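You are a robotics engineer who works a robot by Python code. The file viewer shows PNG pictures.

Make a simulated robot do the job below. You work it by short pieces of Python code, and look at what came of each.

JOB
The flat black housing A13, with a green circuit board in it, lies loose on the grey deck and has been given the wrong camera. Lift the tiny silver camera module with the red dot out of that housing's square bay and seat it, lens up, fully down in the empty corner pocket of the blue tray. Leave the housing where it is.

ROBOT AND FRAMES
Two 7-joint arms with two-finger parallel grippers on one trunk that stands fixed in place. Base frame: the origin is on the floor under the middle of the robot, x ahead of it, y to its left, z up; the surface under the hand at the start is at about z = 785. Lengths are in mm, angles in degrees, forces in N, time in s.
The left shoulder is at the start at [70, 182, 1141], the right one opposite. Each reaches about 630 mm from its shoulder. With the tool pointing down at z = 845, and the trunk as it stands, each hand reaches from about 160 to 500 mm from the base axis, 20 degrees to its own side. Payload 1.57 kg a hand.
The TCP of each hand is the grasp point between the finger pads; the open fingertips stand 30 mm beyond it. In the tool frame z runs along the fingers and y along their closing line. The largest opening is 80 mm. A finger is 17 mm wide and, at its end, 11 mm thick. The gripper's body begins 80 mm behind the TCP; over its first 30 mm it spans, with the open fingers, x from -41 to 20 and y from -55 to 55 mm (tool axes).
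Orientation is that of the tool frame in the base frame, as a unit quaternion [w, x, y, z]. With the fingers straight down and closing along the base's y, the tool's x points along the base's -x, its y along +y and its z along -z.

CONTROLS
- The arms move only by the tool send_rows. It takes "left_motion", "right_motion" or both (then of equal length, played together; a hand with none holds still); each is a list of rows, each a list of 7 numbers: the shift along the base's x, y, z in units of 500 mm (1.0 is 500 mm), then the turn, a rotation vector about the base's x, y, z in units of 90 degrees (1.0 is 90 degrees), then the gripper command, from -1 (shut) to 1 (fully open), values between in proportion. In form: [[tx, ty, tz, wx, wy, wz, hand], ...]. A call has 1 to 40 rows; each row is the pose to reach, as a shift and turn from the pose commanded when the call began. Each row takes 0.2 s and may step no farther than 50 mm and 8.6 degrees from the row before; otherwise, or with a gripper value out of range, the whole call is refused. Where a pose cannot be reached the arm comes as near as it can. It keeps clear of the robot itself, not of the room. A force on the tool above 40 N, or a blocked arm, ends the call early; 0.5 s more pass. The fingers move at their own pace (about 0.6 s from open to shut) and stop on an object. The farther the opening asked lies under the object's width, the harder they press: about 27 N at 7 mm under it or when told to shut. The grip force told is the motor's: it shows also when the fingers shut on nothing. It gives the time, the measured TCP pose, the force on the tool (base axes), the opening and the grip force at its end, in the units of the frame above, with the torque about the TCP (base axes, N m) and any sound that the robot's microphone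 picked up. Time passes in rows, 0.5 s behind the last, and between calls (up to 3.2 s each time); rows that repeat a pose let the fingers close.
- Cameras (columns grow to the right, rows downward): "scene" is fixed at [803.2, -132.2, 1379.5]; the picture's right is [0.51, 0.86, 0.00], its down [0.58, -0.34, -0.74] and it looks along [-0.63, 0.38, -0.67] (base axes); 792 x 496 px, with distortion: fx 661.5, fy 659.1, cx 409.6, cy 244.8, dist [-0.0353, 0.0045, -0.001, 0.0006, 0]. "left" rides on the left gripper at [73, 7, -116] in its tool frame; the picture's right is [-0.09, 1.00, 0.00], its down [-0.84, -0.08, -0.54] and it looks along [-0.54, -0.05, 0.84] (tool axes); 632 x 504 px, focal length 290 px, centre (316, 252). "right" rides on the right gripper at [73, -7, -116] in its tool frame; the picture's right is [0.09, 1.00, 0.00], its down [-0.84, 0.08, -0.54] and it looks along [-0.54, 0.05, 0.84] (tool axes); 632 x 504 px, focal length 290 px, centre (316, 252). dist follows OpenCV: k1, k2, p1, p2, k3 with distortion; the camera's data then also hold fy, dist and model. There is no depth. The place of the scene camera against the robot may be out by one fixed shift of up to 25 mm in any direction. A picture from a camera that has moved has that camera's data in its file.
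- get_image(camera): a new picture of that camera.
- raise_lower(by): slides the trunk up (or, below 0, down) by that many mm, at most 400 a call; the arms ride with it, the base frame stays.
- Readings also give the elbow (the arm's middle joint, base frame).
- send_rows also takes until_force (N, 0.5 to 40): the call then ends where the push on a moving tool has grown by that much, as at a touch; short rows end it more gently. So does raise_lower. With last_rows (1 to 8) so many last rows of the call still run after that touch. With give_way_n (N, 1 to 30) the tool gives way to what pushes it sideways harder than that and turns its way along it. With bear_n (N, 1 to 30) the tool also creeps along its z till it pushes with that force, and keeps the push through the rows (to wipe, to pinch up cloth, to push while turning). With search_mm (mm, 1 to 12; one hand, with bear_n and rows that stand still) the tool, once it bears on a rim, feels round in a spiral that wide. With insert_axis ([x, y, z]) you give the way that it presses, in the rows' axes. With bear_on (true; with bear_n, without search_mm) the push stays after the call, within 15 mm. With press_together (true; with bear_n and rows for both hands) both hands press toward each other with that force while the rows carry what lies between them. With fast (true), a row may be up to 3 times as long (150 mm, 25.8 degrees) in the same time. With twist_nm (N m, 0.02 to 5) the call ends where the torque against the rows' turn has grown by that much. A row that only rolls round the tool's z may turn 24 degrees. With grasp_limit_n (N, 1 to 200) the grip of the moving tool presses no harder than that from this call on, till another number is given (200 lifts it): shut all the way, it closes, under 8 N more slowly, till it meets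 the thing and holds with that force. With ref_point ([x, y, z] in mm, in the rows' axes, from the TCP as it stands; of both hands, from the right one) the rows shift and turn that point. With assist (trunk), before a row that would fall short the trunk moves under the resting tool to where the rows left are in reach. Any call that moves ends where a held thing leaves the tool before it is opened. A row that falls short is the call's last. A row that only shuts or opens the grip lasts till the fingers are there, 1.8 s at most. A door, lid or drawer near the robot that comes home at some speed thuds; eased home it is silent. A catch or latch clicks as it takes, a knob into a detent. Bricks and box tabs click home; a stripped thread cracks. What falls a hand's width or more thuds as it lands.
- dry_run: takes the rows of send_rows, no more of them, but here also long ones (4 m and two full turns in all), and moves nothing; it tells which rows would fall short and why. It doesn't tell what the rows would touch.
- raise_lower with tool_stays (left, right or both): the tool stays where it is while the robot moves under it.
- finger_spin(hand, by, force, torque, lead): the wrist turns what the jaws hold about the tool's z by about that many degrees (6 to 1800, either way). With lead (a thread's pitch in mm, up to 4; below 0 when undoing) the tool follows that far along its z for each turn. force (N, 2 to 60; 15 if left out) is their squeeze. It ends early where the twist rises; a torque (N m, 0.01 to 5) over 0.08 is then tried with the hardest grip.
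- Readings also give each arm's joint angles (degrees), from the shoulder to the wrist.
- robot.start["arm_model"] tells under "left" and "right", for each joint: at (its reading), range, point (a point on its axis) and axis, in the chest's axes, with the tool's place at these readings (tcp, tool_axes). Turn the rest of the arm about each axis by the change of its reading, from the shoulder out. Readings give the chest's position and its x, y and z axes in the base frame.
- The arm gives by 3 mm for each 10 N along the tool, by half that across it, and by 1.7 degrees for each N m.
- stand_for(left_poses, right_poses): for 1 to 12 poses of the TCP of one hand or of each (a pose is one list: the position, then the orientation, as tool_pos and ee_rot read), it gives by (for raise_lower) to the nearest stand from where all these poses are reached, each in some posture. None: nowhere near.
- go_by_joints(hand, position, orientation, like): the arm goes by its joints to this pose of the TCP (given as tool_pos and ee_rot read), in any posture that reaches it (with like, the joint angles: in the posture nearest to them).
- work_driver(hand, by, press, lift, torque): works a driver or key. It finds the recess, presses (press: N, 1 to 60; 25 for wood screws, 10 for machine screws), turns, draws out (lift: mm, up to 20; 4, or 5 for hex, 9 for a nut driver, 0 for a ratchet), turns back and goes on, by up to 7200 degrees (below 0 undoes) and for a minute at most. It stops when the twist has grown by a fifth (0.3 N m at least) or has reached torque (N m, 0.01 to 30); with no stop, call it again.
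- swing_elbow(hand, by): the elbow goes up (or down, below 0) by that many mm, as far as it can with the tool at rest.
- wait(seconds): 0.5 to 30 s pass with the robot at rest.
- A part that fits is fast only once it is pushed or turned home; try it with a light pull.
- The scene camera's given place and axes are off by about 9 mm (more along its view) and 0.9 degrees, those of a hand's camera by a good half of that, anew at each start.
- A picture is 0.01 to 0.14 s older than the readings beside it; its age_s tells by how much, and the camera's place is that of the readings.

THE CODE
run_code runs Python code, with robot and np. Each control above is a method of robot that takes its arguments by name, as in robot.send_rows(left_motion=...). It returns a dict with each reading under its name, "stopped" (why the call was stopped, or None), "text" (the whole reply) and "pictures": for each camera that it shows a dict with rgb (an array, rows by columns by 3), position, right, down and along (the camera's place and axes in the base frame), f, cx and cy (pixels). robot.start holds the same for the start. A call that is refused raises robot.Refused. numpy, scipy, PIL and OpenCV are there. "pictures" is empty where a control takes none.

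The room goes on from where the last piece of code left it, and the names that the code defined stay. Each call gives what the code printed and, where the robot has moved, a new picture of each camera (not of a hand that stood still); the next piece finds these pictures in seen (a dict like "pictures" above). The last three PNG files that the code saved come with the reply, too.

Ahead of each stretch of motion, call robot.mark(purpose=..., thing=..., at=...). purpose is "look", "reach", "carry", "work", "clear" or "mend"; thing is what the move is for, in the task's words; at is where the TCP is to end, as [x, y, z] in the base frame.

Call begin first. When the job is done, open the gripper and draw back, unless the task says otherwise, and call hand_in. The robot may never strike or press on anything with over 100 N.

Request:
begin()

```text
The code runs in /workdir/runs/start0.
time_s: 0.0
left_tool_pos: [225.5, 239.8, 1036.1]
left_ee_rot: [-0.001, -0.001, 1.0, -0.001]
left_wrist_force: [-0.3, -0.8, 0.3]
left_ft_torque: [0.0, 0.02, 0.01]
left_opening: 80.1
left_finger_force: 0.1
left_joint angles: [2.5, 108.4, 25.4, 137.6, -57.2, 93.8, -127.5]
left_elbow: [89.3, 384.6, 1220.4]
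right_tool_pos: [375.4, -54.0, 1021.0]
right_ee_rot: [-0.001, 0.001, 1.0, 0.0]
right_wrist_force: [-0.9, 0.7, 0.5]
right_ft_torque: [0.02, 0.01, -0.02]
right_opening: 80.0
right_finger_force: 0.0
right_joint angles: [101.8, 18.5, -83.2, 84.9, -79.6, 101.3, -112.0]
right_elbow: [279.7, -232.7, 1187.7]
trunk travel left (down, up): [-779.0, 161.0]
chest position: [2.5, 0.7, 1142.7]
chest axes: [[1.0, 0.0, -0.0022], [0.0, 1.0, -0.0011], [0.0022, 0.0011, 1.0]]
at 0 s; pictures: scene, right, left
```

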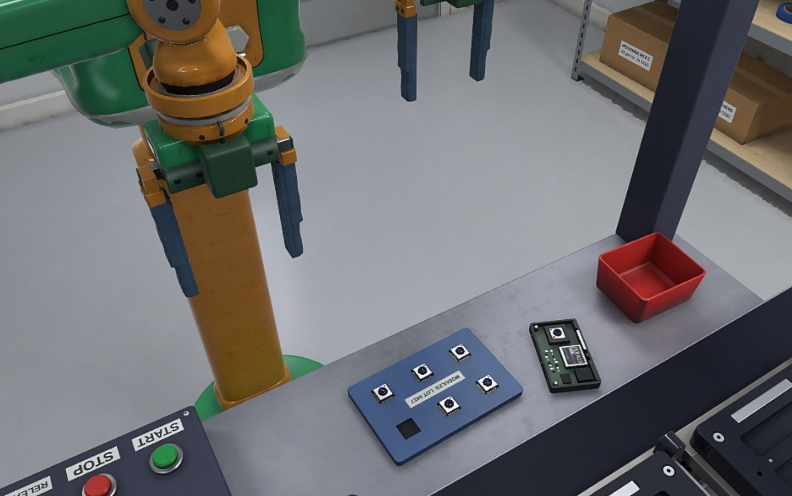

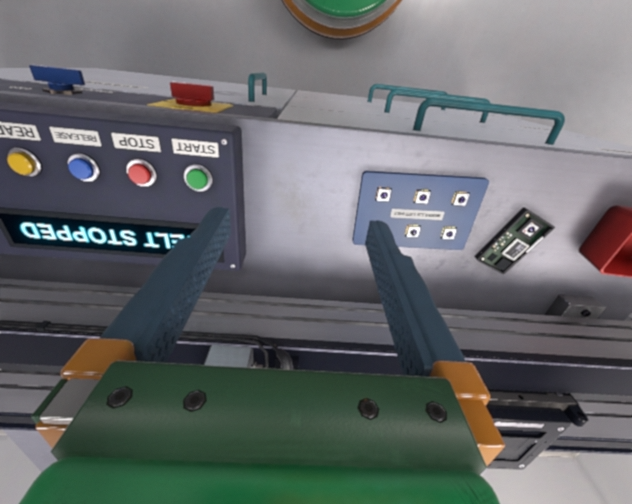

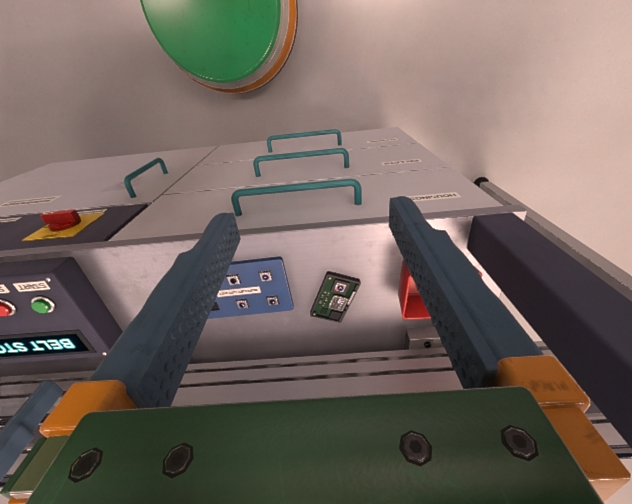

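```python
import cv2, pickle
from PIL import Image
S=robot.start
print(S.keys())
for k,p in S['pictures'].items():
    print(k,{a:(b if a!='rgb' else b.shape) for a,b in p.items()})
print(S['arm_model'])
def crop(p,box,s,name,interp=cv2.INTER_CUBIC):
    im=p['rgb'] if isinstance(p,dict) else p
    x0,y0,x1,y1=box
    c=cv2.resize(np.ascontiguousarray(im[y0:y1,x0:x1]),None,fx=s,fy=s,interpolation=interp)
    Image.fromarray(np.clip(c,0,255).astype(np.uint8)).save(name)
P=S['pictures']
crop(P['scene'],(330,300,630,480),4,'a.png')
crop(P['right'],(340,160,580,290),5,'b.png')
crop(P['left'],(200,240,380,340),6,'c.png')
```

```text
dict_keys(['stopped', 'text', 'time_s', 'left_tool_pos', 'left_ee_rot', 'left_wrist_force', 'left_ft_torque', 'left_opening', 'left_finger_force', 'left_joint angles', 'left_elbow', 'right_tool_pos', 'right_ee_rot', 'right_wrist_force', 'right_ft_torque', 'right_opening', 'right_finger_force', 'right_joint angles', 'right_elbow', 'trunk travel left (down, up)', 'chest position', 'chest axes', 'pictures', 'arm_model'])
scene {'position': array([ 803.2, -132.2, 1379.5]), 'right': array([0.5105, 0.8599, 0.    ]), 'down': array([ 0.58  , -0.3443, -0.7382]), 'along': array([-0.6348,  0.3769, -0.6745]), 'f': 661.5, 'cx': 409.6, 'cy': 244.8, 'fy': 659.1, 'dist': array([-0.0353,  0.0045, -0.001 ,  0.0006,  0.    ]), 'model': 'radial', 'age_s': 0.021, 'rgb': (496, 792, 3)}
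right {'position': array([ 301.7,  -61.8, 1135.7]), 'right': array([-9.120e-02,  9.958e-01,  2.000e-04]), 'down': array([0.8376, 0.0767, 0.5409]), 'along': array([ 0.5386,  0.0495, -0.8411]), 'f': 290.5, 'cx': 316.0, 'cy': 252.0, 'age_s': 0.034, 'rgb': (504, 632, 3)}
left {'position': array([ 152.8,  247.1, 1152.9]), 'right': array([9.240e-02, 9.958e-01, 4.000e-04]), 'down': array([ 0.8369, -0.0779,  0.5419]), 'along': array([ 0.5396, -0.0497, -0.8405]), 'f': 290.5, 'cx': 316.0, 'cy': 252.0, 'age_s': 0.043, 'rgb': (504, 632, 3)}
{'left': {'at': [2.46, 108.44, 25.4, 137.55, -57.17, 93.82, -127.5], 'range': [[-66.0, 170.0], [-23.0, 147.0], [-147.0, 147.0], [2.0, 144.0], [-164.0, 164.0], [-115.0, 115.0], [-172.0, 172.0]], 'point': [[67.5, 128.6, 0.1], [67.5, 180.8, 0.1], [66.6, 242.9, 20.9], [84.2, 384.9, 79.4], [137.8, 345.9, 95.9], [221.0, 237.3, 105.2], [221.2, 237.4, 50.2]], 'axis': [[0.0, -1.0, -0.0011], [0.999, 0.0, 0.045], [0.0142, -0.9483, -0.317], [0.467, 0.2866, -0.8365], [-0.6072, 0.7917, -0.0678], [0.7933, 0.6088, 0.0035], [-0.0035, -0.0012, 1.0]], 'slides': [False, False, False, False, False, False, False], 'tcp': [221.8, 237.6, -104.8], 'tool_axes': [[-1.0, -0.0001, -0.0035], [-0.0001, 1.0, 0.0012], [0.0035, 0.0012, -1.0]]}, 'right': {'at': [101.83, 18.51, -83.19, 84.85, -79.62, 101.34, -111.97], 'range': [[-66.0, 170.0], [-23.0, 147.0], [-147.0, 147.0], [2.0, 144.0], [-164.0, 164.0], [-115.0, 115.0], [-172.0, 172.0]], 'point': [[67.5, -131.0, -0.2], [67.5, -183.3, -0.2], [128.3, -204.1, 12.6], [276.5, -231.6, 46.6], [320.2, -181.9, 63.5], [370.4, -57.3, 90.8], [370.6, -57.2, 35.8]], 'axis': [[0.0, -1.0, -0.0011], [0.2071, 0.0011, -0.9783], [0.9277, -0.3177, 0.196], [-0.2425, -0.1135, 0.9635], [0.3659, 0.9091, 0.1991], [-0.9275, 0.3739, -0.0024], [0.0032, 0.0014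, -1.0]], 'slides': [False, False, False, False, False, False, False], 'tcp': [371.1, -57.0, -119.2], 'tool_axes': [[-1.0, -0.0002, -0.0032], [-0.0002, 1.0, 0.0014], [0.0032, 0.0014, -1.0]]}}
at 0 s; pictures: a.png, b.png, c.png
```

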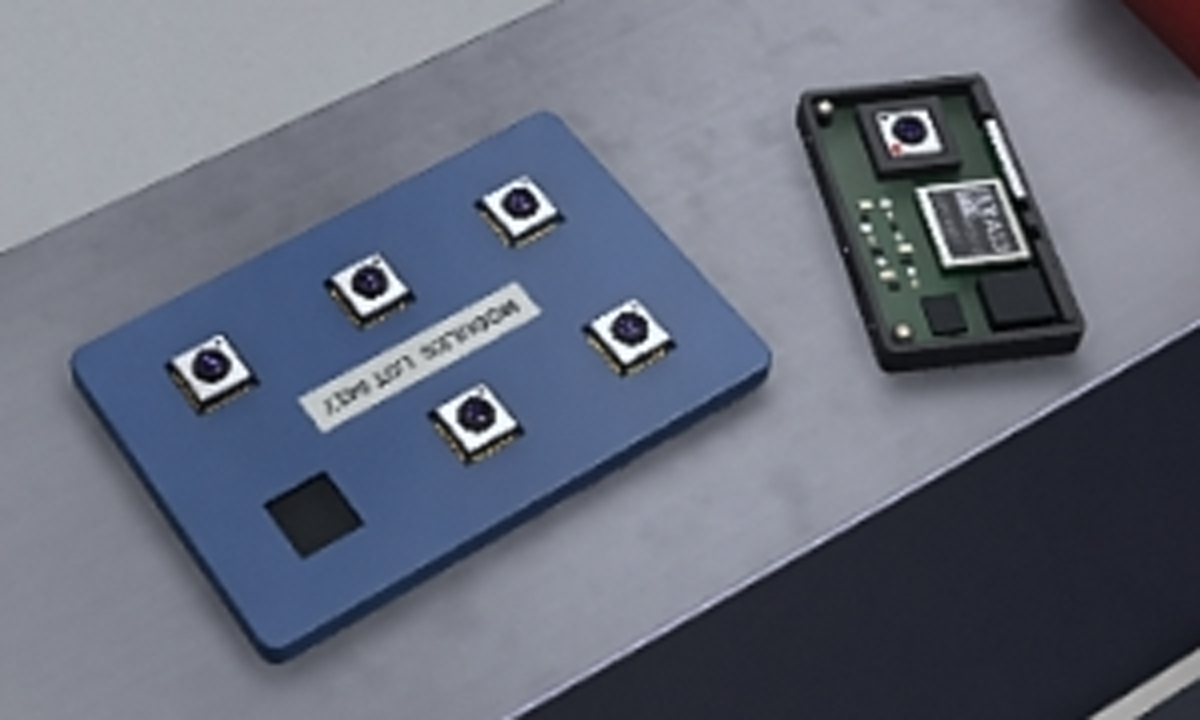

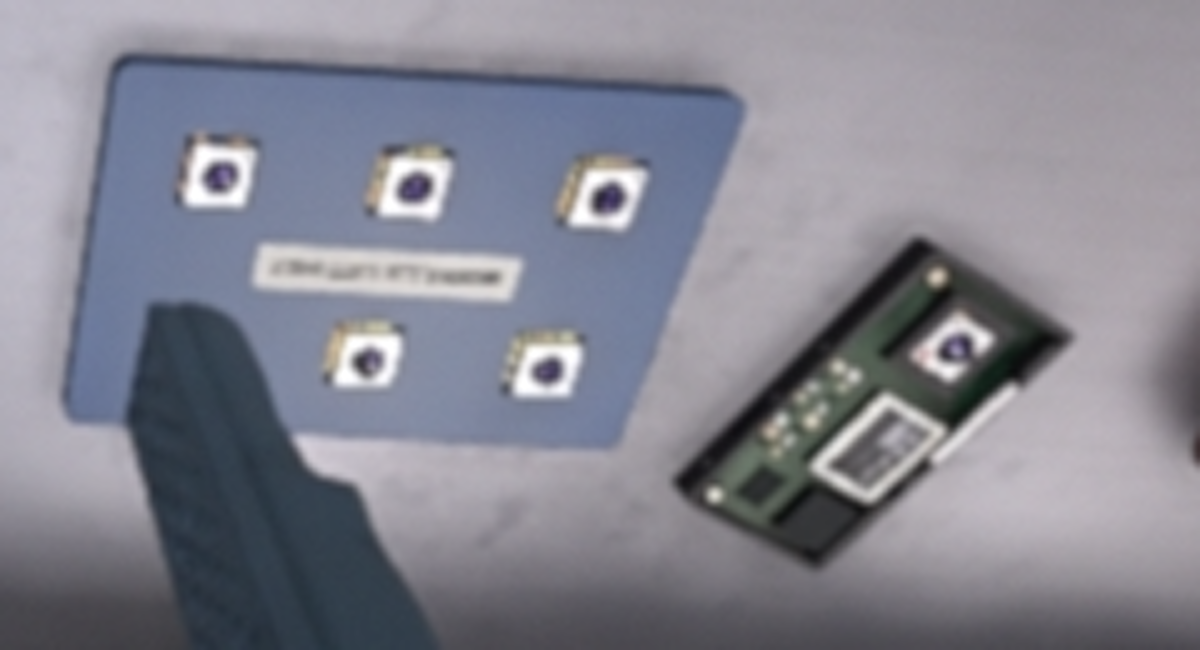

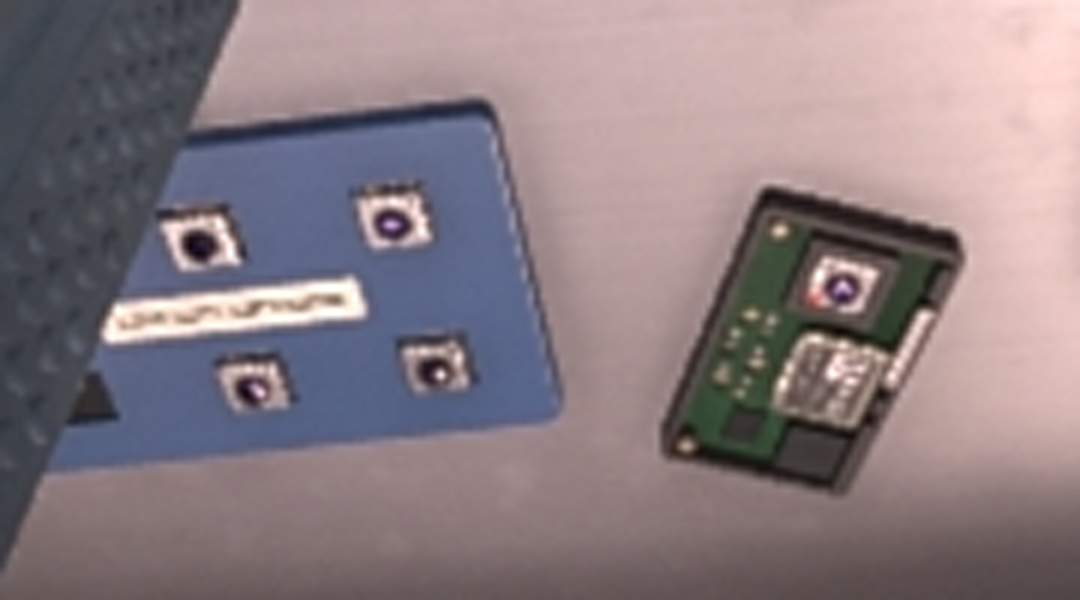

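```python
from scipy.spatial.transform import Rotation as Rot
def ray(p,u,v):
    if 'dist' in p:
        K=np.array([[p['f'],0,p['cx']],[0,p['fy'],p['cy']],[0,0,1]])
        x,y=cv2.undistortPoints(np.array([[[u,v]]],float),K,np.array(p['dist']))[0,0]
    else:
        x=(u-p['cx'])/p['f'];y=(v-p['cy'])/p['f']
    d=x*p['right']+y*p['down']+p['along']
    return np.array(p['position'],float),d/np.linalg.norm(d)
def onz(p,u,v,z):
    o,d=ray(p,u,v);return o+d*(z-o[2])/d[2]
def tri(rs):
    A=np.zeros((3,3));b=np.zeros(3)
    for o,d in rs:
        M=np.eye(3)-np.outer(d,d);A+=M;b+=M@o
    X=np.linalg.solve(A,b)
    return X,[round(float(np.linalg.norm(np.cross(X-o,d))),2) for o,d in rs]
def unc(pt,org,s): return ((pt[0]+.5)/s-.5+org[0],(pt[1]+.5)/s-.5+org[1])
sc={'H':(909,131),'M1':(209,365),'M2':(369,283),'M3':(520,202),'M5':(475,413),'M6':(629,327),'E':(313,514)}
ri={'M1':(221,178),'M2':(413,188),'M3':(607,199),'M5':(369,361),'M6':(547,370),'H':(955,348)}
le={'M2':(199,243),'M3':(392,224),'M5':(252,390),'M6':(434,371),'H':(842,288)}
np.set_printoptions(precision=2,suppress=True)
for k in sc:
    rs=[ray(P['scene'],*unc(sc[k],(330,300),4))]
    if k in ri: rs.append(ray(P['right'],*unc(ri[k],(340,160),5)))
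    if k in le: rs.append(ray(P['left'],*unc(le[k],(200,240),6)))
    print(k,[ (o+d*(795-o[2])/d[2]) for o,d in rs])
    if len(rs)>1: print('   ',tri(rs), tri(rs[1:]) if len(rs)==3 else '')
crop(P['scene'],(520,310,610,400),12,'a.png')
crop(P['scene'],(370,370,470,450),12,'b.png')
```

```text
H [array([467.71, 263.25, 795.  ]), array([458.08, 238.67, 795.  ]), array([453.2 , 257.61, 795.  ])]
    (array([464.55, 259.66, 783.1 ]), [9.65, 7.98, 1.97]) (array([468.74, 257.78, 774.6 ]), [1.28, 1.28])
M1 [array([435.57,  52.  , 795.  ]), array([428.92,  34.25, 795.  ])]
    (array([432.61,  45.09, 788.29]), [8.62, 8.62]) 
M2 [array([434.31, 102.3 , 795.  ]), array([427.15,  82.37, 795.  ]), array([422.52,  91.54, 795.  ])]
    (array([430.01,  92.83, 788.81]), [11.39, 7.24, 4.87]) (array([430.95,  86.85, 784.14]), [0.21, 0.21])
M3 [array([432.05, 153.1 , 795.  ]), array([425.59, 131.48, 795.  ]), array([421.03, 142.77, 795.  ])]
    (array([428.77, 144.18, 788.03]), [11.2, 7.64, 4.21]) (array([430.49, 138.95, 782.06]), [0.21, 0.21])
M5 [array([483.99, 104.19, 795.  ]), array([476.1 ,  84.79, 795.  ]), array([474.5 ,  93.39, 795.  ])]
    (array([480.72,  94.86, 789.88]), [10.83, 7.24, 4.01]) (array([481.78,  89.3 , 785.69]), [0.87, 0.87])
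M6 [array([482.26, 154.47, 795.  ]), array([474.45, 133.04, 795.  ]), array([472.23, 144.73, 795.  ])]
    (array([479.68, 145.81, 788.41]), [10.76, 7.82, 3.33]) (array([481.97, 140.95, 782.48]), [1.14, 1.14])
E [array([488.4 ,  52.66, 795.  ])]
at 0 s; pictures: a.png, b.png
```

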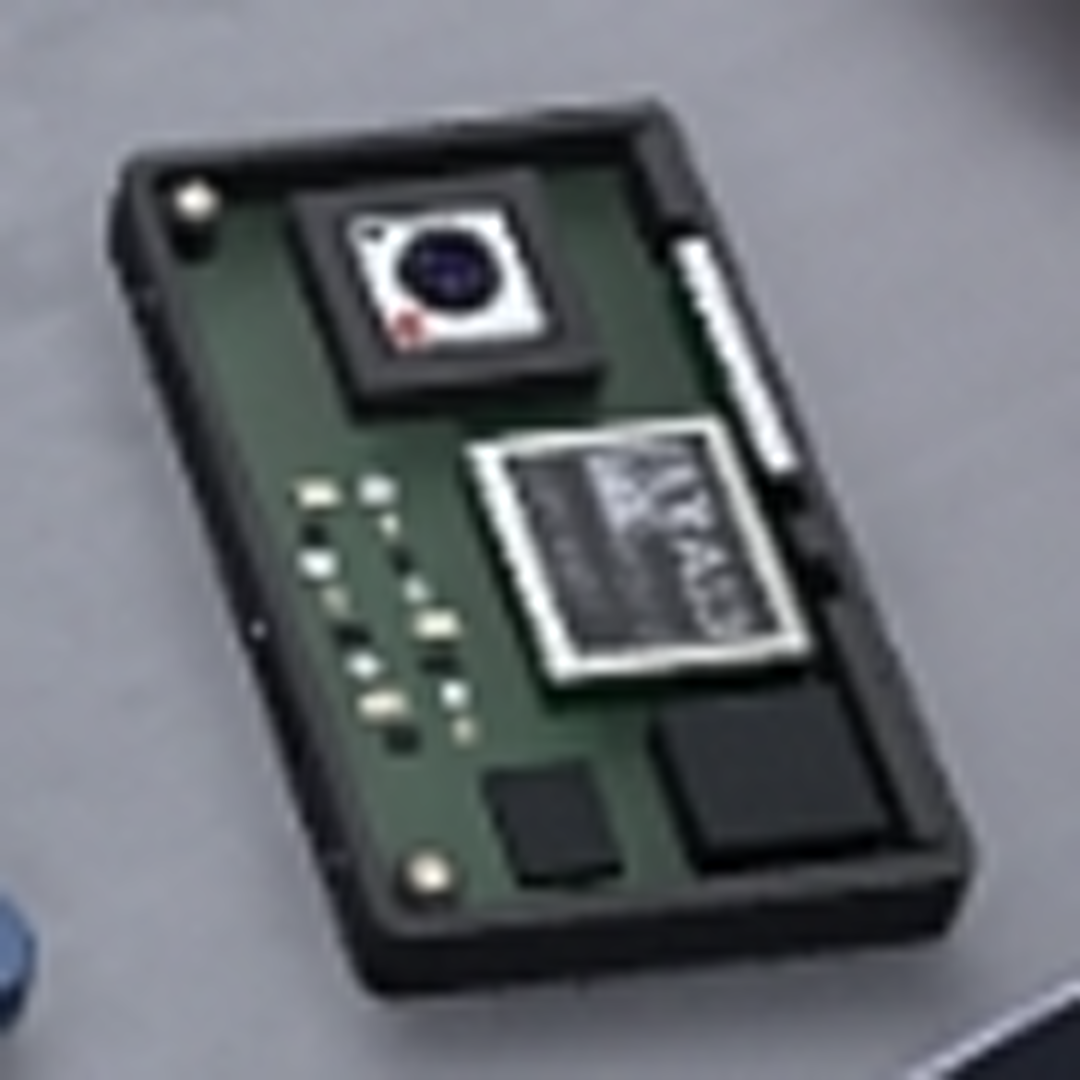

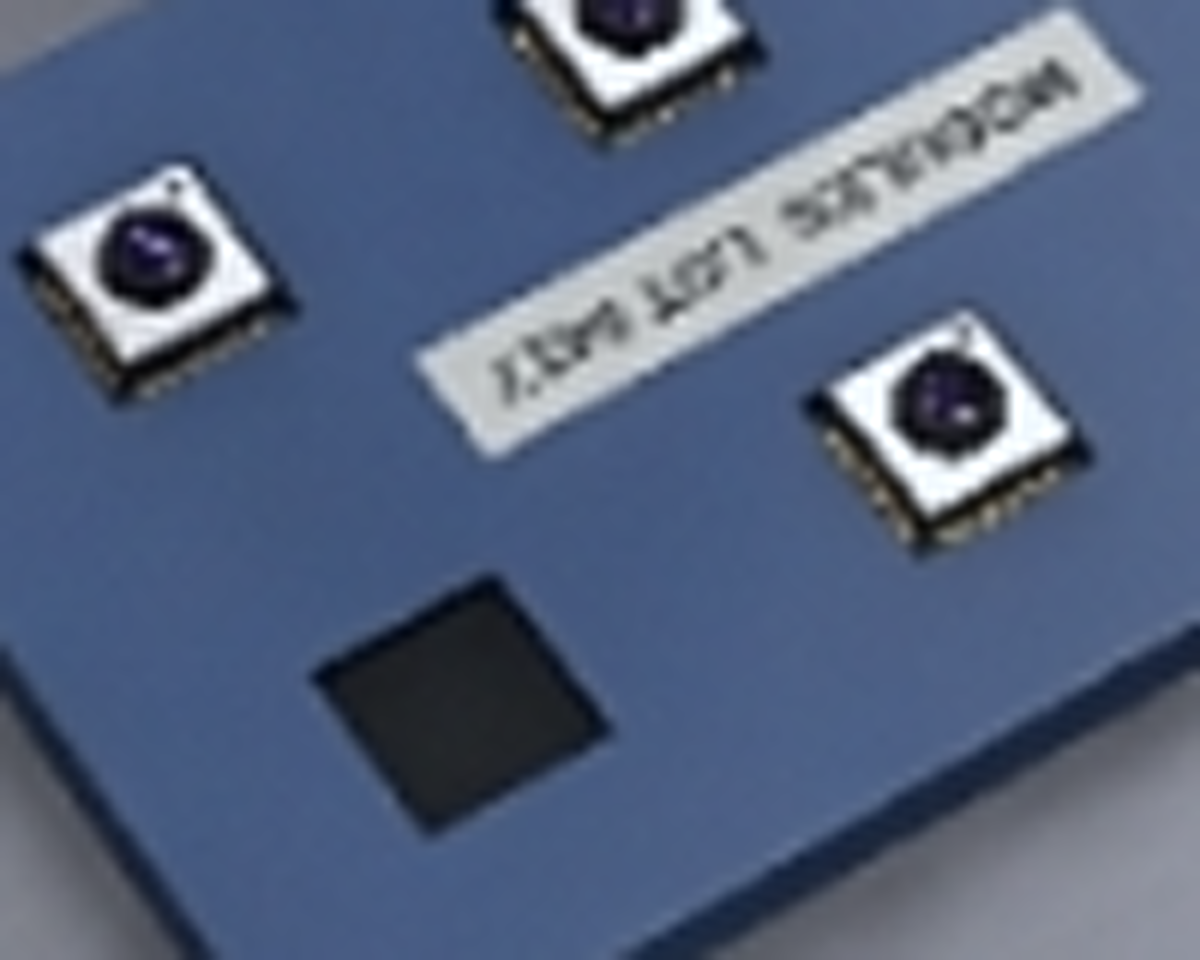

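```python
def poly(p,pts,org,s,z):
    X=np.array([onz(p,*unc(q,org,s),z) for q in pts])
    e=np.roll(X,-1,0)-X
    print(' centre',X.mean(0),'len',np.linalg.norm(e,axis=1),'ang',np.degrees(np.arctan2(e[:,1],e[:,0])))
    return X
ps=P['scene']
print('module in housing');poly(ps,[(346,216),(498,205),(549,331),(396,349)],(520,310),12,795)
print('bay');poly(ps,[(288,190),(532,166),(607,362),(362,390)],(520,310),12,795)
print('housing');poly(ps,[(118,158),(665,95),(985,872),(372,940)],(520,310),12,795)
print('M1');poly(ps,[(32,248),(183,163),(277,280),(127,366)],(370,370),12,795)
print('M5');poly(ps,[(820,392),(971,307),(1074,428),(925,516)],(370,370),12,795)
print('E');poly(ps,[(308,677),(494,569),(617,733),(432,840)],(370,370),12,790)
print('tray');poly(ps,[(65,358),(550,104),(778,360),(270,660)],(330,300),4,790)
def quat_yaw(yaw,tilt=None):
    R=Rot.from_euler('z',yaw,degrees=True)*Rot.from_quat([0,1,0,0])
    q=R.as_quat();return [q[3],q[0],q[1],q[2]]
for y1,y2 in [(-30,0),(60,90),(60,0),(-30,-90)]:
    r=robot.stand_for(left_poses=[[465,258,820]+quat_yaw(y1),[484,42,820]+quat_yaw(y2),[465,258,880]+quat_yaw(y1),[484,42,880]+quat_yaw(y2)])
    print(y1,y2,r['text'])
```

```text
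module in housing
 centre [467.74 263.11 795.  ] len [14.95 15.85 15.05 16.65] ang [  64.47  -22.63 -112.47  156.94]
bay
 centre [467.84 263.02 795.  ] len [24.3  24.61 23.97 24.99] ang [  66.36  -23.83 -112.74  156.93]
housing
 centre [492.76 252.12 795.  ] len [55.16 93.01 56.39 91.93] ang [  67.61  -23.4  -113.51  155.83]
M1
 centre [436.59  52.12 795.  ] len [15.92 15.14 15.7  15.13] ang [  94.2     3.88  -85.81 -175.29]
M5
 centre [484.93 103.73 795.  ] len [16.11 15.03 15.93 15.23] ang [  92.43    2.99  -86.85 -176.36]
E
 centre [485.89  54.41 790.  ] len [19.06 19.13 18.62 18.88] ang [  93.34    2.06  -87.42 -176.6 ]
tray
 centre [459.54 103.56 790.  ] len [161.9  105.48 160.42 104.55] ang [  92.72    0.84  -87.6  -178.36]
-30 0 by: None
60 90 by: None
60 0 by: None
-30 -90 by: None
at 0 s; pictures: scene
```

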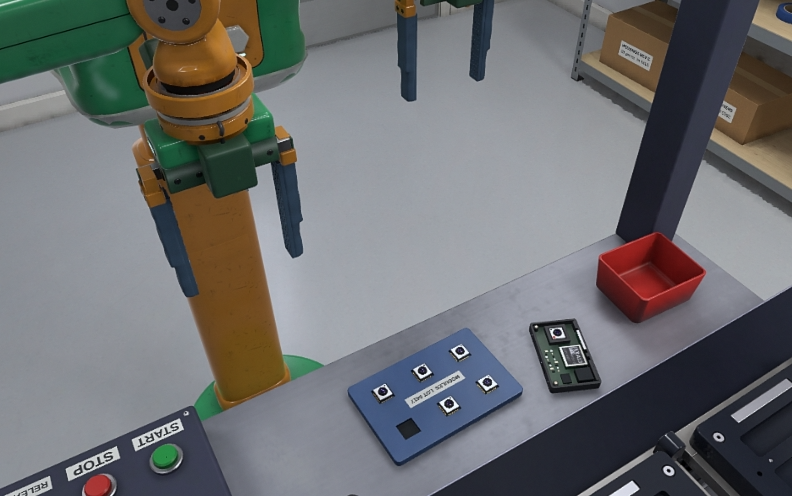

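```python
def avg(cam,n=8):
    ims=[]
    for i in range(n):
        r=robot.get_image(camera=cam)
        p=r['pictures'][cam];ims.append(p['rgb'].astype(np.float32))
    p=dict(p);p['rgb']=np.mean(ims,0);p['sd']=np.std(ims,0).mean()
    return p
A0={c:avg(c) for c in ['scene','left','right']}
print({c:A0[c]['sd'] for c in A0})
def gam(p,g=0.55): return 255*(np.clip(p['rgb'],0,255)/255.)**g
crop(gam(A0['scene']),(530,310,590,360),18,'a.png',cv2.INTER_LANCZOS4)
crop(gam(A0['right']),(505,203,560,253),18,'b.png',cv2.INTER_LANCZOS4)
crop(gam(A0['left']),(318,266,366,310),20,'c.png',cv2.INTER_LANCZOS4)
```

```text
{'scene': np.float32(0.6903348), 'left': np.float32(4.395067), 'right': np.float32(3.4911761)}
at 0 s; pictures: a.png, b.png, c.png
```

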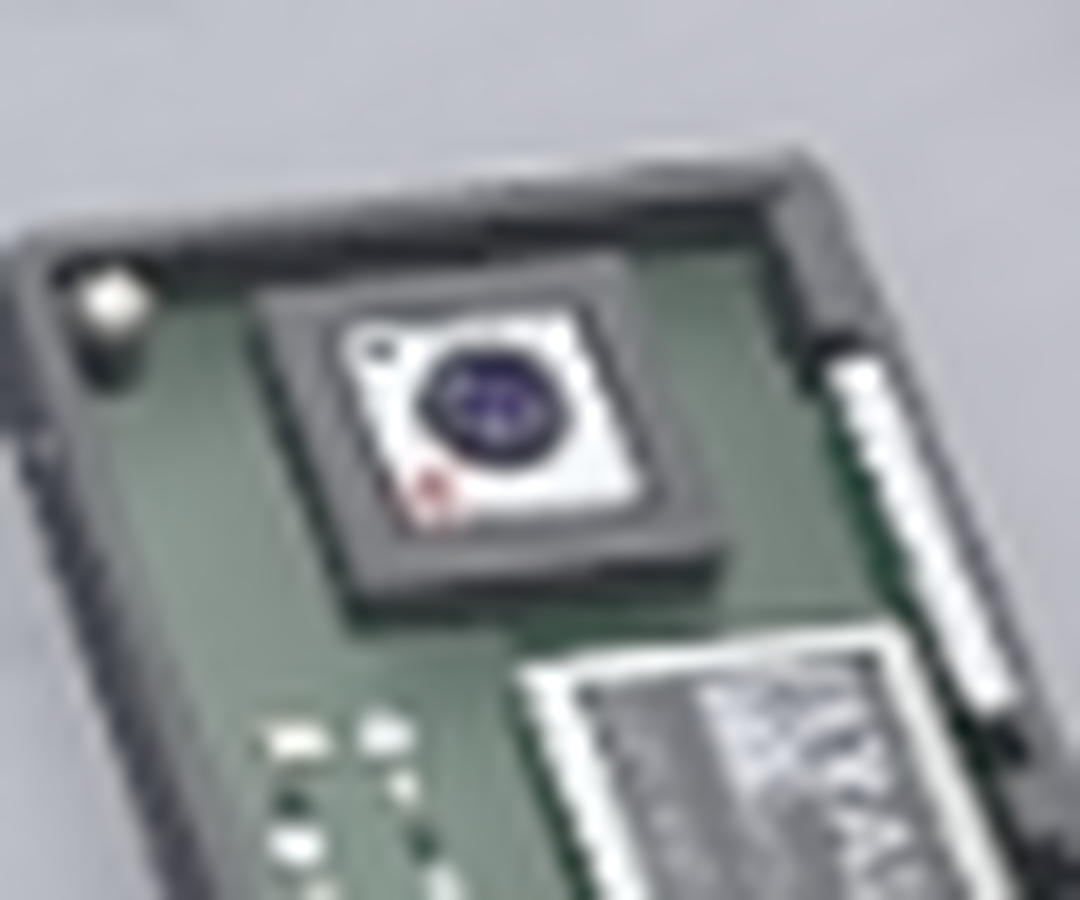

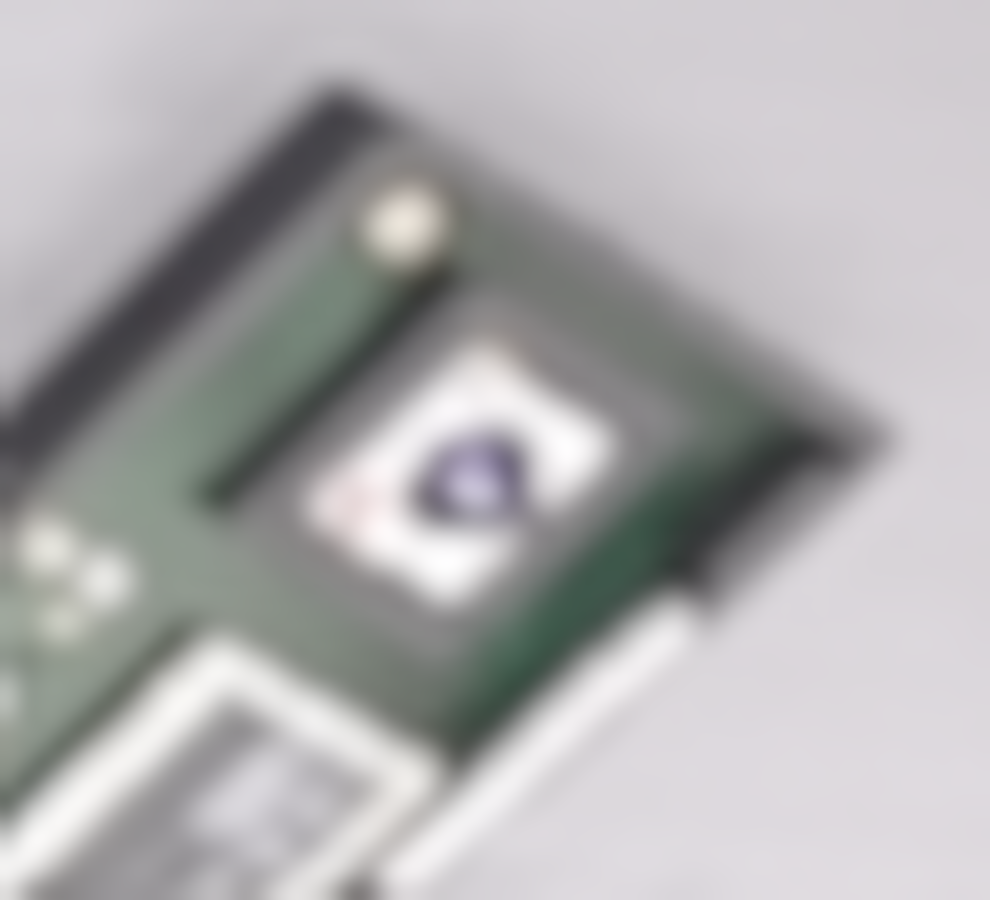

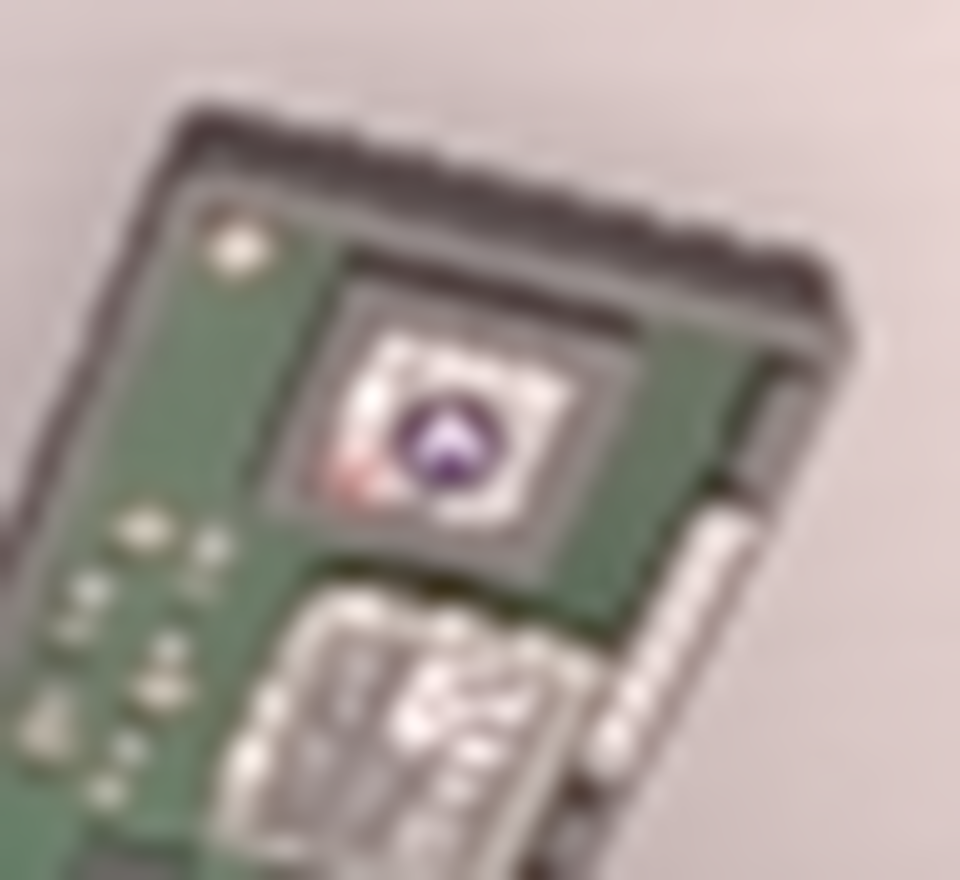

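```python
def Rtool(yaw,lean=0,roll=0):
    # lean>0: fingertips point away from the robot (about the closing line)
    return Rot.from_euler('z',yaw,degrees=True)*Rot.from_euler('y',-lean,degrees=True)*Rot.from_euler('x',roll,degrees=True)*Rot.from_quat([0,1,0,0])
def wq(R): q=R.as_quat();return [q[3],q[0],q[1],q[2]]
def Rq(q): return Rot.from_quat([q[1],q[2],q[3],q[0]])
def pose_tip(tip,R): return list(np.array(tip,float)-R.apply([0,0,30]))+wq(R)
print(Rtool(-19,5).apply([0,0,1]))
for lean in [0,1,2,3,4,5,6,8]:
    a=robot.stand_for(left_poses=[pose_tip([462,256,797],Rtool(-45,lean))])['text']
    b=robot.stand_for(left_poses=[pose_tip([480,40,797],Rtool(-19,lean))])['text']
    c=robot.stand_for(left_poses=[pose_tip([480,40,797],Rtool(-19,lean)),pose_tip([480,40,830],Rtool(-19,lean)),pose_tip([462,256,797],Rtool(-45,0))])['text']
    print(lean,a,b,c)
crop(gam(A0['left'],0.7),(150,170,480,400),4,'a.png')
crop(gam(A0['scene'],0.7),(130,130,330,310),6,'b.png')
crop(gam(A0['scene'],0.7),(380,0,510,115),8,'c.png')
```

```text
[ 0.08 -0.03 -1.  ]
0 by: -100.0 by: None by: None
1 by: -100.0 by: None by: None
2 by: -100.0 by: None by: None
3 by: -100.0 by: None by: None
4 by: -100.0 by: None by: None
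5 by: -100.0 by: None by: None
6 by: -100.0 by: None by: None
8 by: -100.0 by: -100.0 by: None
at 0 s; pictures: scene, a.png, b.png, c.png
```

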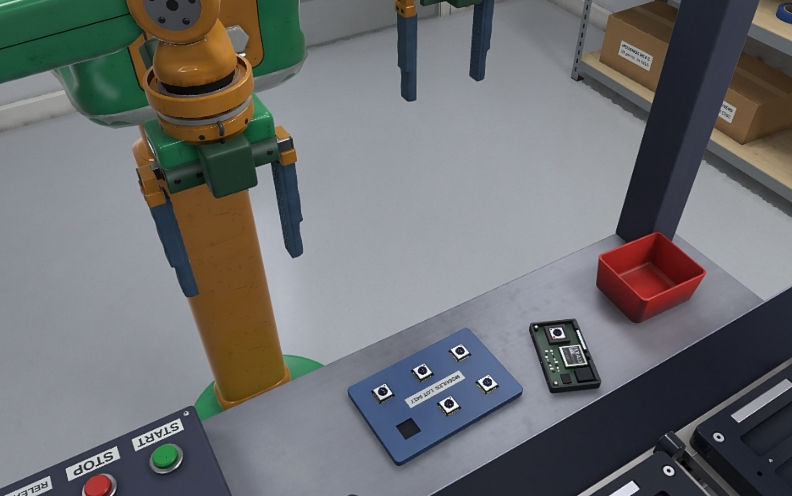

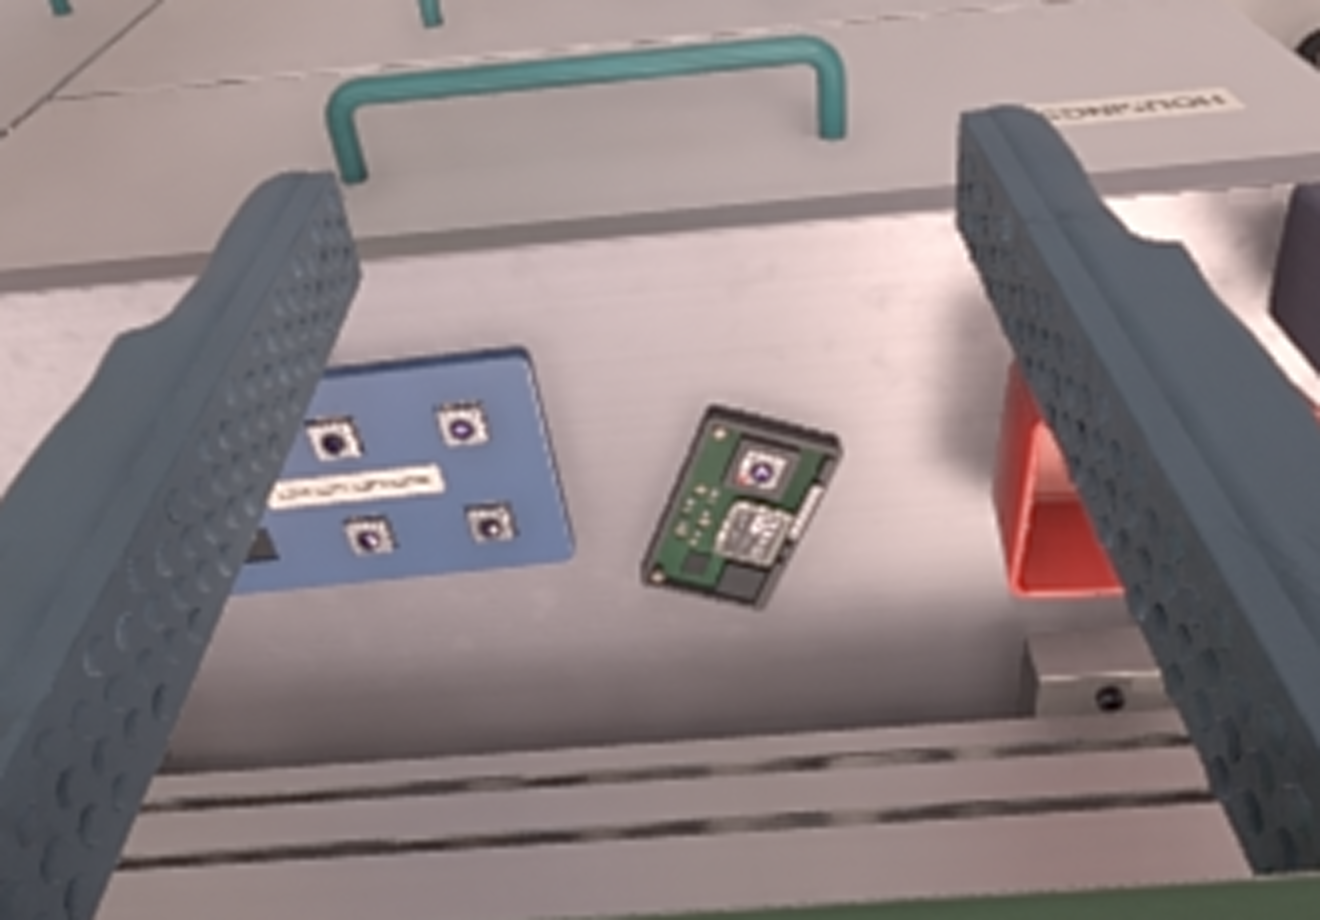

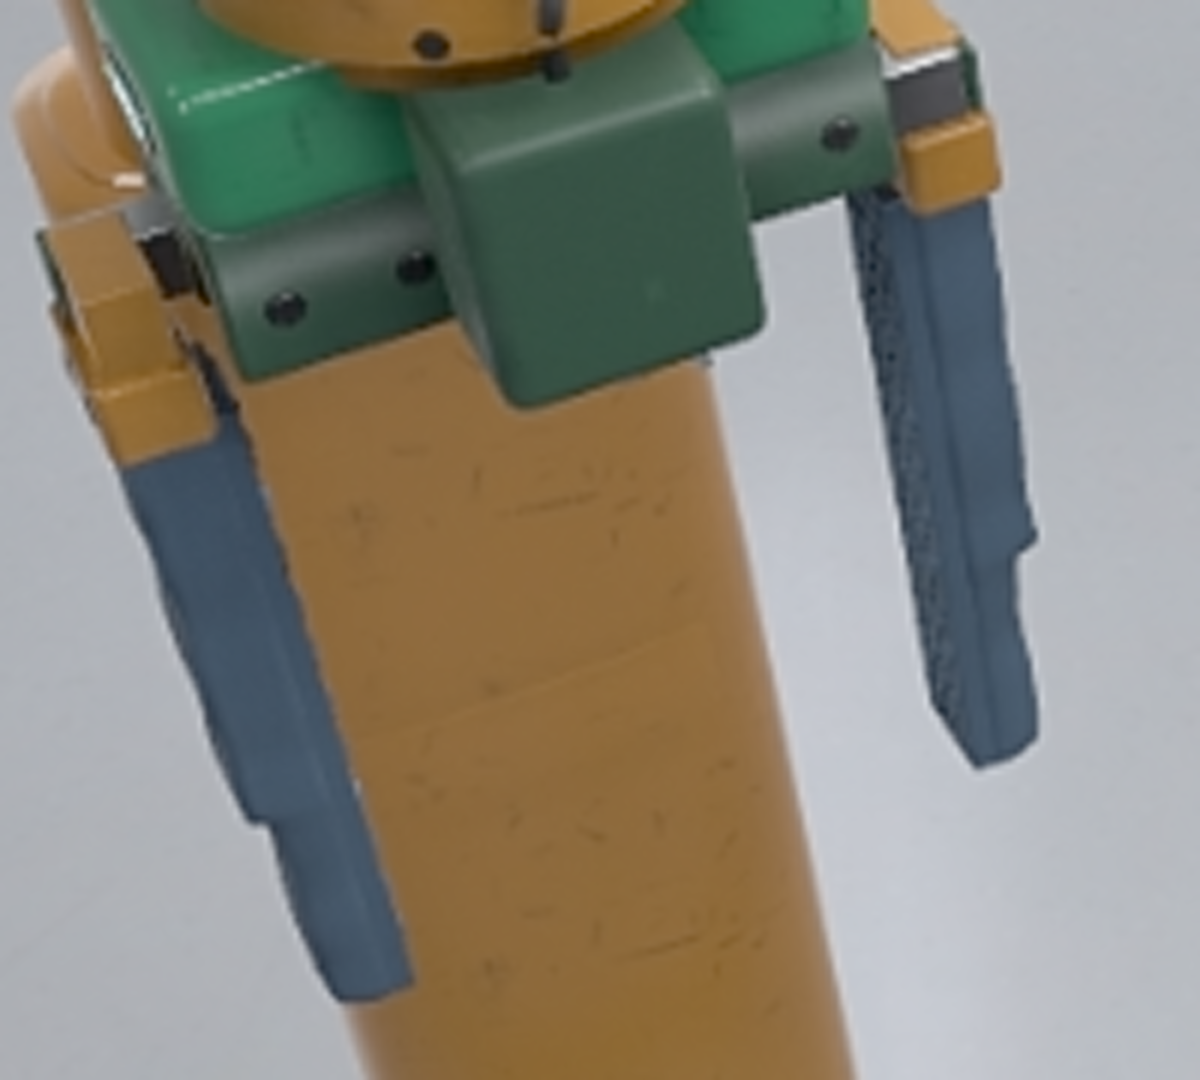

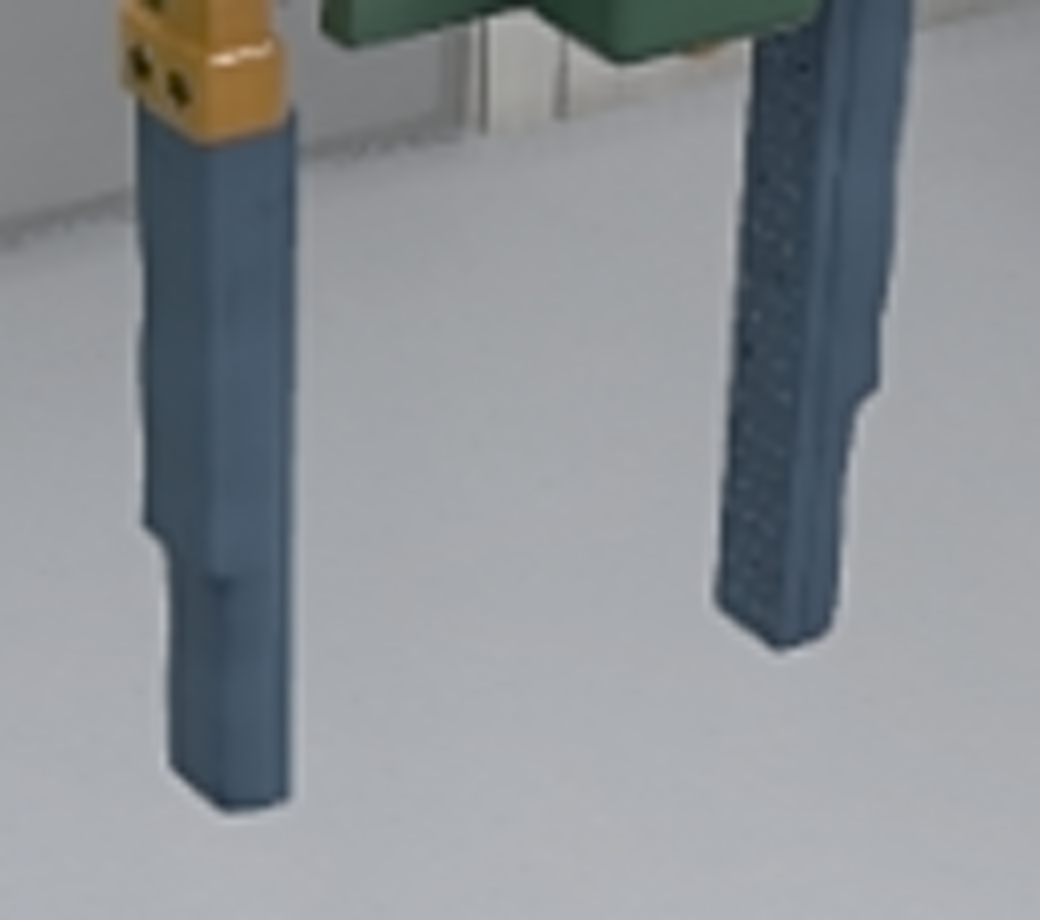

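```python
robot.mark(purpose="reach",thing="camera module with the red dot",at=[455,262,875])
r=robot.raise_lower(by=-100)
print(r['text'])
last=r
def rows_path(p0,R0,wps,g0,step=35,astep=6.5,smooth=True):
    """wps: list of (tcp pos, Rot, grip). rows relative to (p0,R0)"""
    rows=[];pp,Rp,gp=np.array(p0,float),R0,g0
    for w in wps:
        p,R,g=w[:3];p=np.array(p,float)
        dv=(R*Rp.inv()).as_rotvec()
        n=w[3] if len(w)>3 else max(1,int(np.ceil(max(np.linalg.norm(p-pp)/step,np.degrees(np.linalg.norm(dv))/astep))))
        for i in range(1,n+1):
            t=i/n
            pi=pp+(p-pp)*t;Ri=Rot.from_rotvec(dv*t)*Rp
            rows.append([float(x) for x in list((pi-p0)/500)+list(np.degrees((Ri*R0.inv()).as_rotvec())/90)+[gp+(g-gp)*t]])
        pp,Rp,gp=p,R,g
    return rows
def tcp_of(tip,R): return np.array(tip,float)-R.apply([0,0,30])
p0=np.array(r['left_tool_pos']);R0=Rq(r['left_ee_rot'])
for lean in [0,2,3,4,5,6,8]:
    Ra=Rtool(-45,0);Rb=Rtool(-19,lean)
    rows=rows_path(p0,R0,[(tcp_of([460,257,845],Ra),Ra,0),(tcp_of([460,257,797],Ra),Ra,0),(tcp_of([460,257,825],Ra),Ra,0),(tcp_of([480,40,820],Rb),Rb,0),(tcp_of([480,40,797],Rb),Rb,0)],1)
    print(lean,len(rows),robot.dry_run(left_motion=rows)['text'])
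```

```text
time_s: 1.8
left_tool_pos: [225.4, 238.7, 935.6]
left_ee_rot: [-0.001, -0.001, 1.0, -0.001]
left_wrist_force: [0.4, -0.7, 0.4]
left_ft_torque: [0.02, -0.01, 0.01]
left_opening: 80.1
left_finger_force: 0.0
left_joint angles: [2.5, 108.5, 25.5, 137.3, -56.9, 94.0, -127.6]
left_elbow: [90.2, 388.3, 1120.8]
right_tool_pos: [375.7, -56.0, 921.0]
right_ee_rot: [-0.001, 0.001, 1.0, 0.0]
right_wrist_force: [0.3, -1.0, -0.6]
right_ft_torque: [0.0, 0.0, 0.0]
right_opening: 80.0
right_finger_force: 0.0
right_joint angles: [102.1, 18.4, -83.3, 84.6, -79.4, 101.5, -112.1]
right_elbow: [277.9, -231.5, 1087.4]
trunk travel left (down, up): [-679.0, 261.0]
chest position: [0.7, 1.8, 1039.5]
chest axes: [[1.0, 0.0, -0.002], [0.0, 1.0, -0.001], [0.002, 0.001, 1.0]]
0 18 left hand would fall short: row 5, 6, 7, 8, 9, 10, 11, 12, 13, 14, 15, 16, 17, 18 (row 5: joint 1, 7 at its end (1 is at the shoulder); short by 18.0 mm and 3.0 degrees; no clear posture reaches the last pose from here; it does with the tool turned by [-5.0, -14.0, 0.0] degrees about the base axes; with assist the robot looks for a place from which the rows are in reach)
2 18 left hand would fall short: row 5, 6, 7, 8, 9, 10, 11, 12, 13, 14, 15, 16, 17, 18 (row 5: joint 1, 7 at its end (1 is at the shoulder); short by 18.0 mm and 3.0 degrees; no clear posture reaches the last pose from here; it does with the tool turned by [7.0, -13.0, 0.0] degrees about the base axes; with assist the robot looks for a place from which the rows are in reach)
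3 18 left hand would fall short: row 5, 6, 7, 8, 9, 10, 11, 12, 13, 14, 15, 16, 17, 18 (row 5: joint 1, 7 at its end (1 is at the shoulder); short by 18.0 mm and 3.0 degrees; another posture of the arm reaches the last pose; with assist the robot looks for a place from which the rows are in reach)
4 18 left hand would fall short: row 5, 6, 7, 8, 9, 10, 11, 12, 13, 14, 15, 16, 17, 18 (row 5: joint 1, 7 at its end (1 is at the shoulder); short by 18.0 mm and 3.0 degrees; another posture of the arm reaches the last pose; with assist the robot looks for a place from which the rows are in reach)
5 18 left hand would fall short: row 5, 6, 7, 8, 9, 10, 11, 12, 13, 14, 15, 16, 17, 18 (row 5: joint 1, 7 at its end (1 is at the shoulder); short by 18.0 mm and 3.0 degrees; another posture of the arm reaches the last pose; with assist the robot looks for a place from which the rows are in reach)
6 18 left hand would fall short: row 5, 6, 7, 8, 9, 10, 11, 12, 13, 14, 15, 16, 17, 18 (row 5: joint 1, 7 at its end (1 is at the shoulder); short by 18.0 mm and 3.0 degrees; another posture of the arm reaches the last pose; with assist the robot looks for a place from which the rows are in reach)
8 18 left hand would fall short: row 5, 6, 7, 8, 9, 10, 11, 12, 13, 14, 15, 16, 17, 18 (row 5: joint 1, 7 at its end (1 is at the shoulder); short by 18.0 mm and 3.0 degrees; another posture of the arm reaches the last pose; with assist the robot looks for a place from which the rows are in reach)
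at 2 s; pictures: scene, right, left
```

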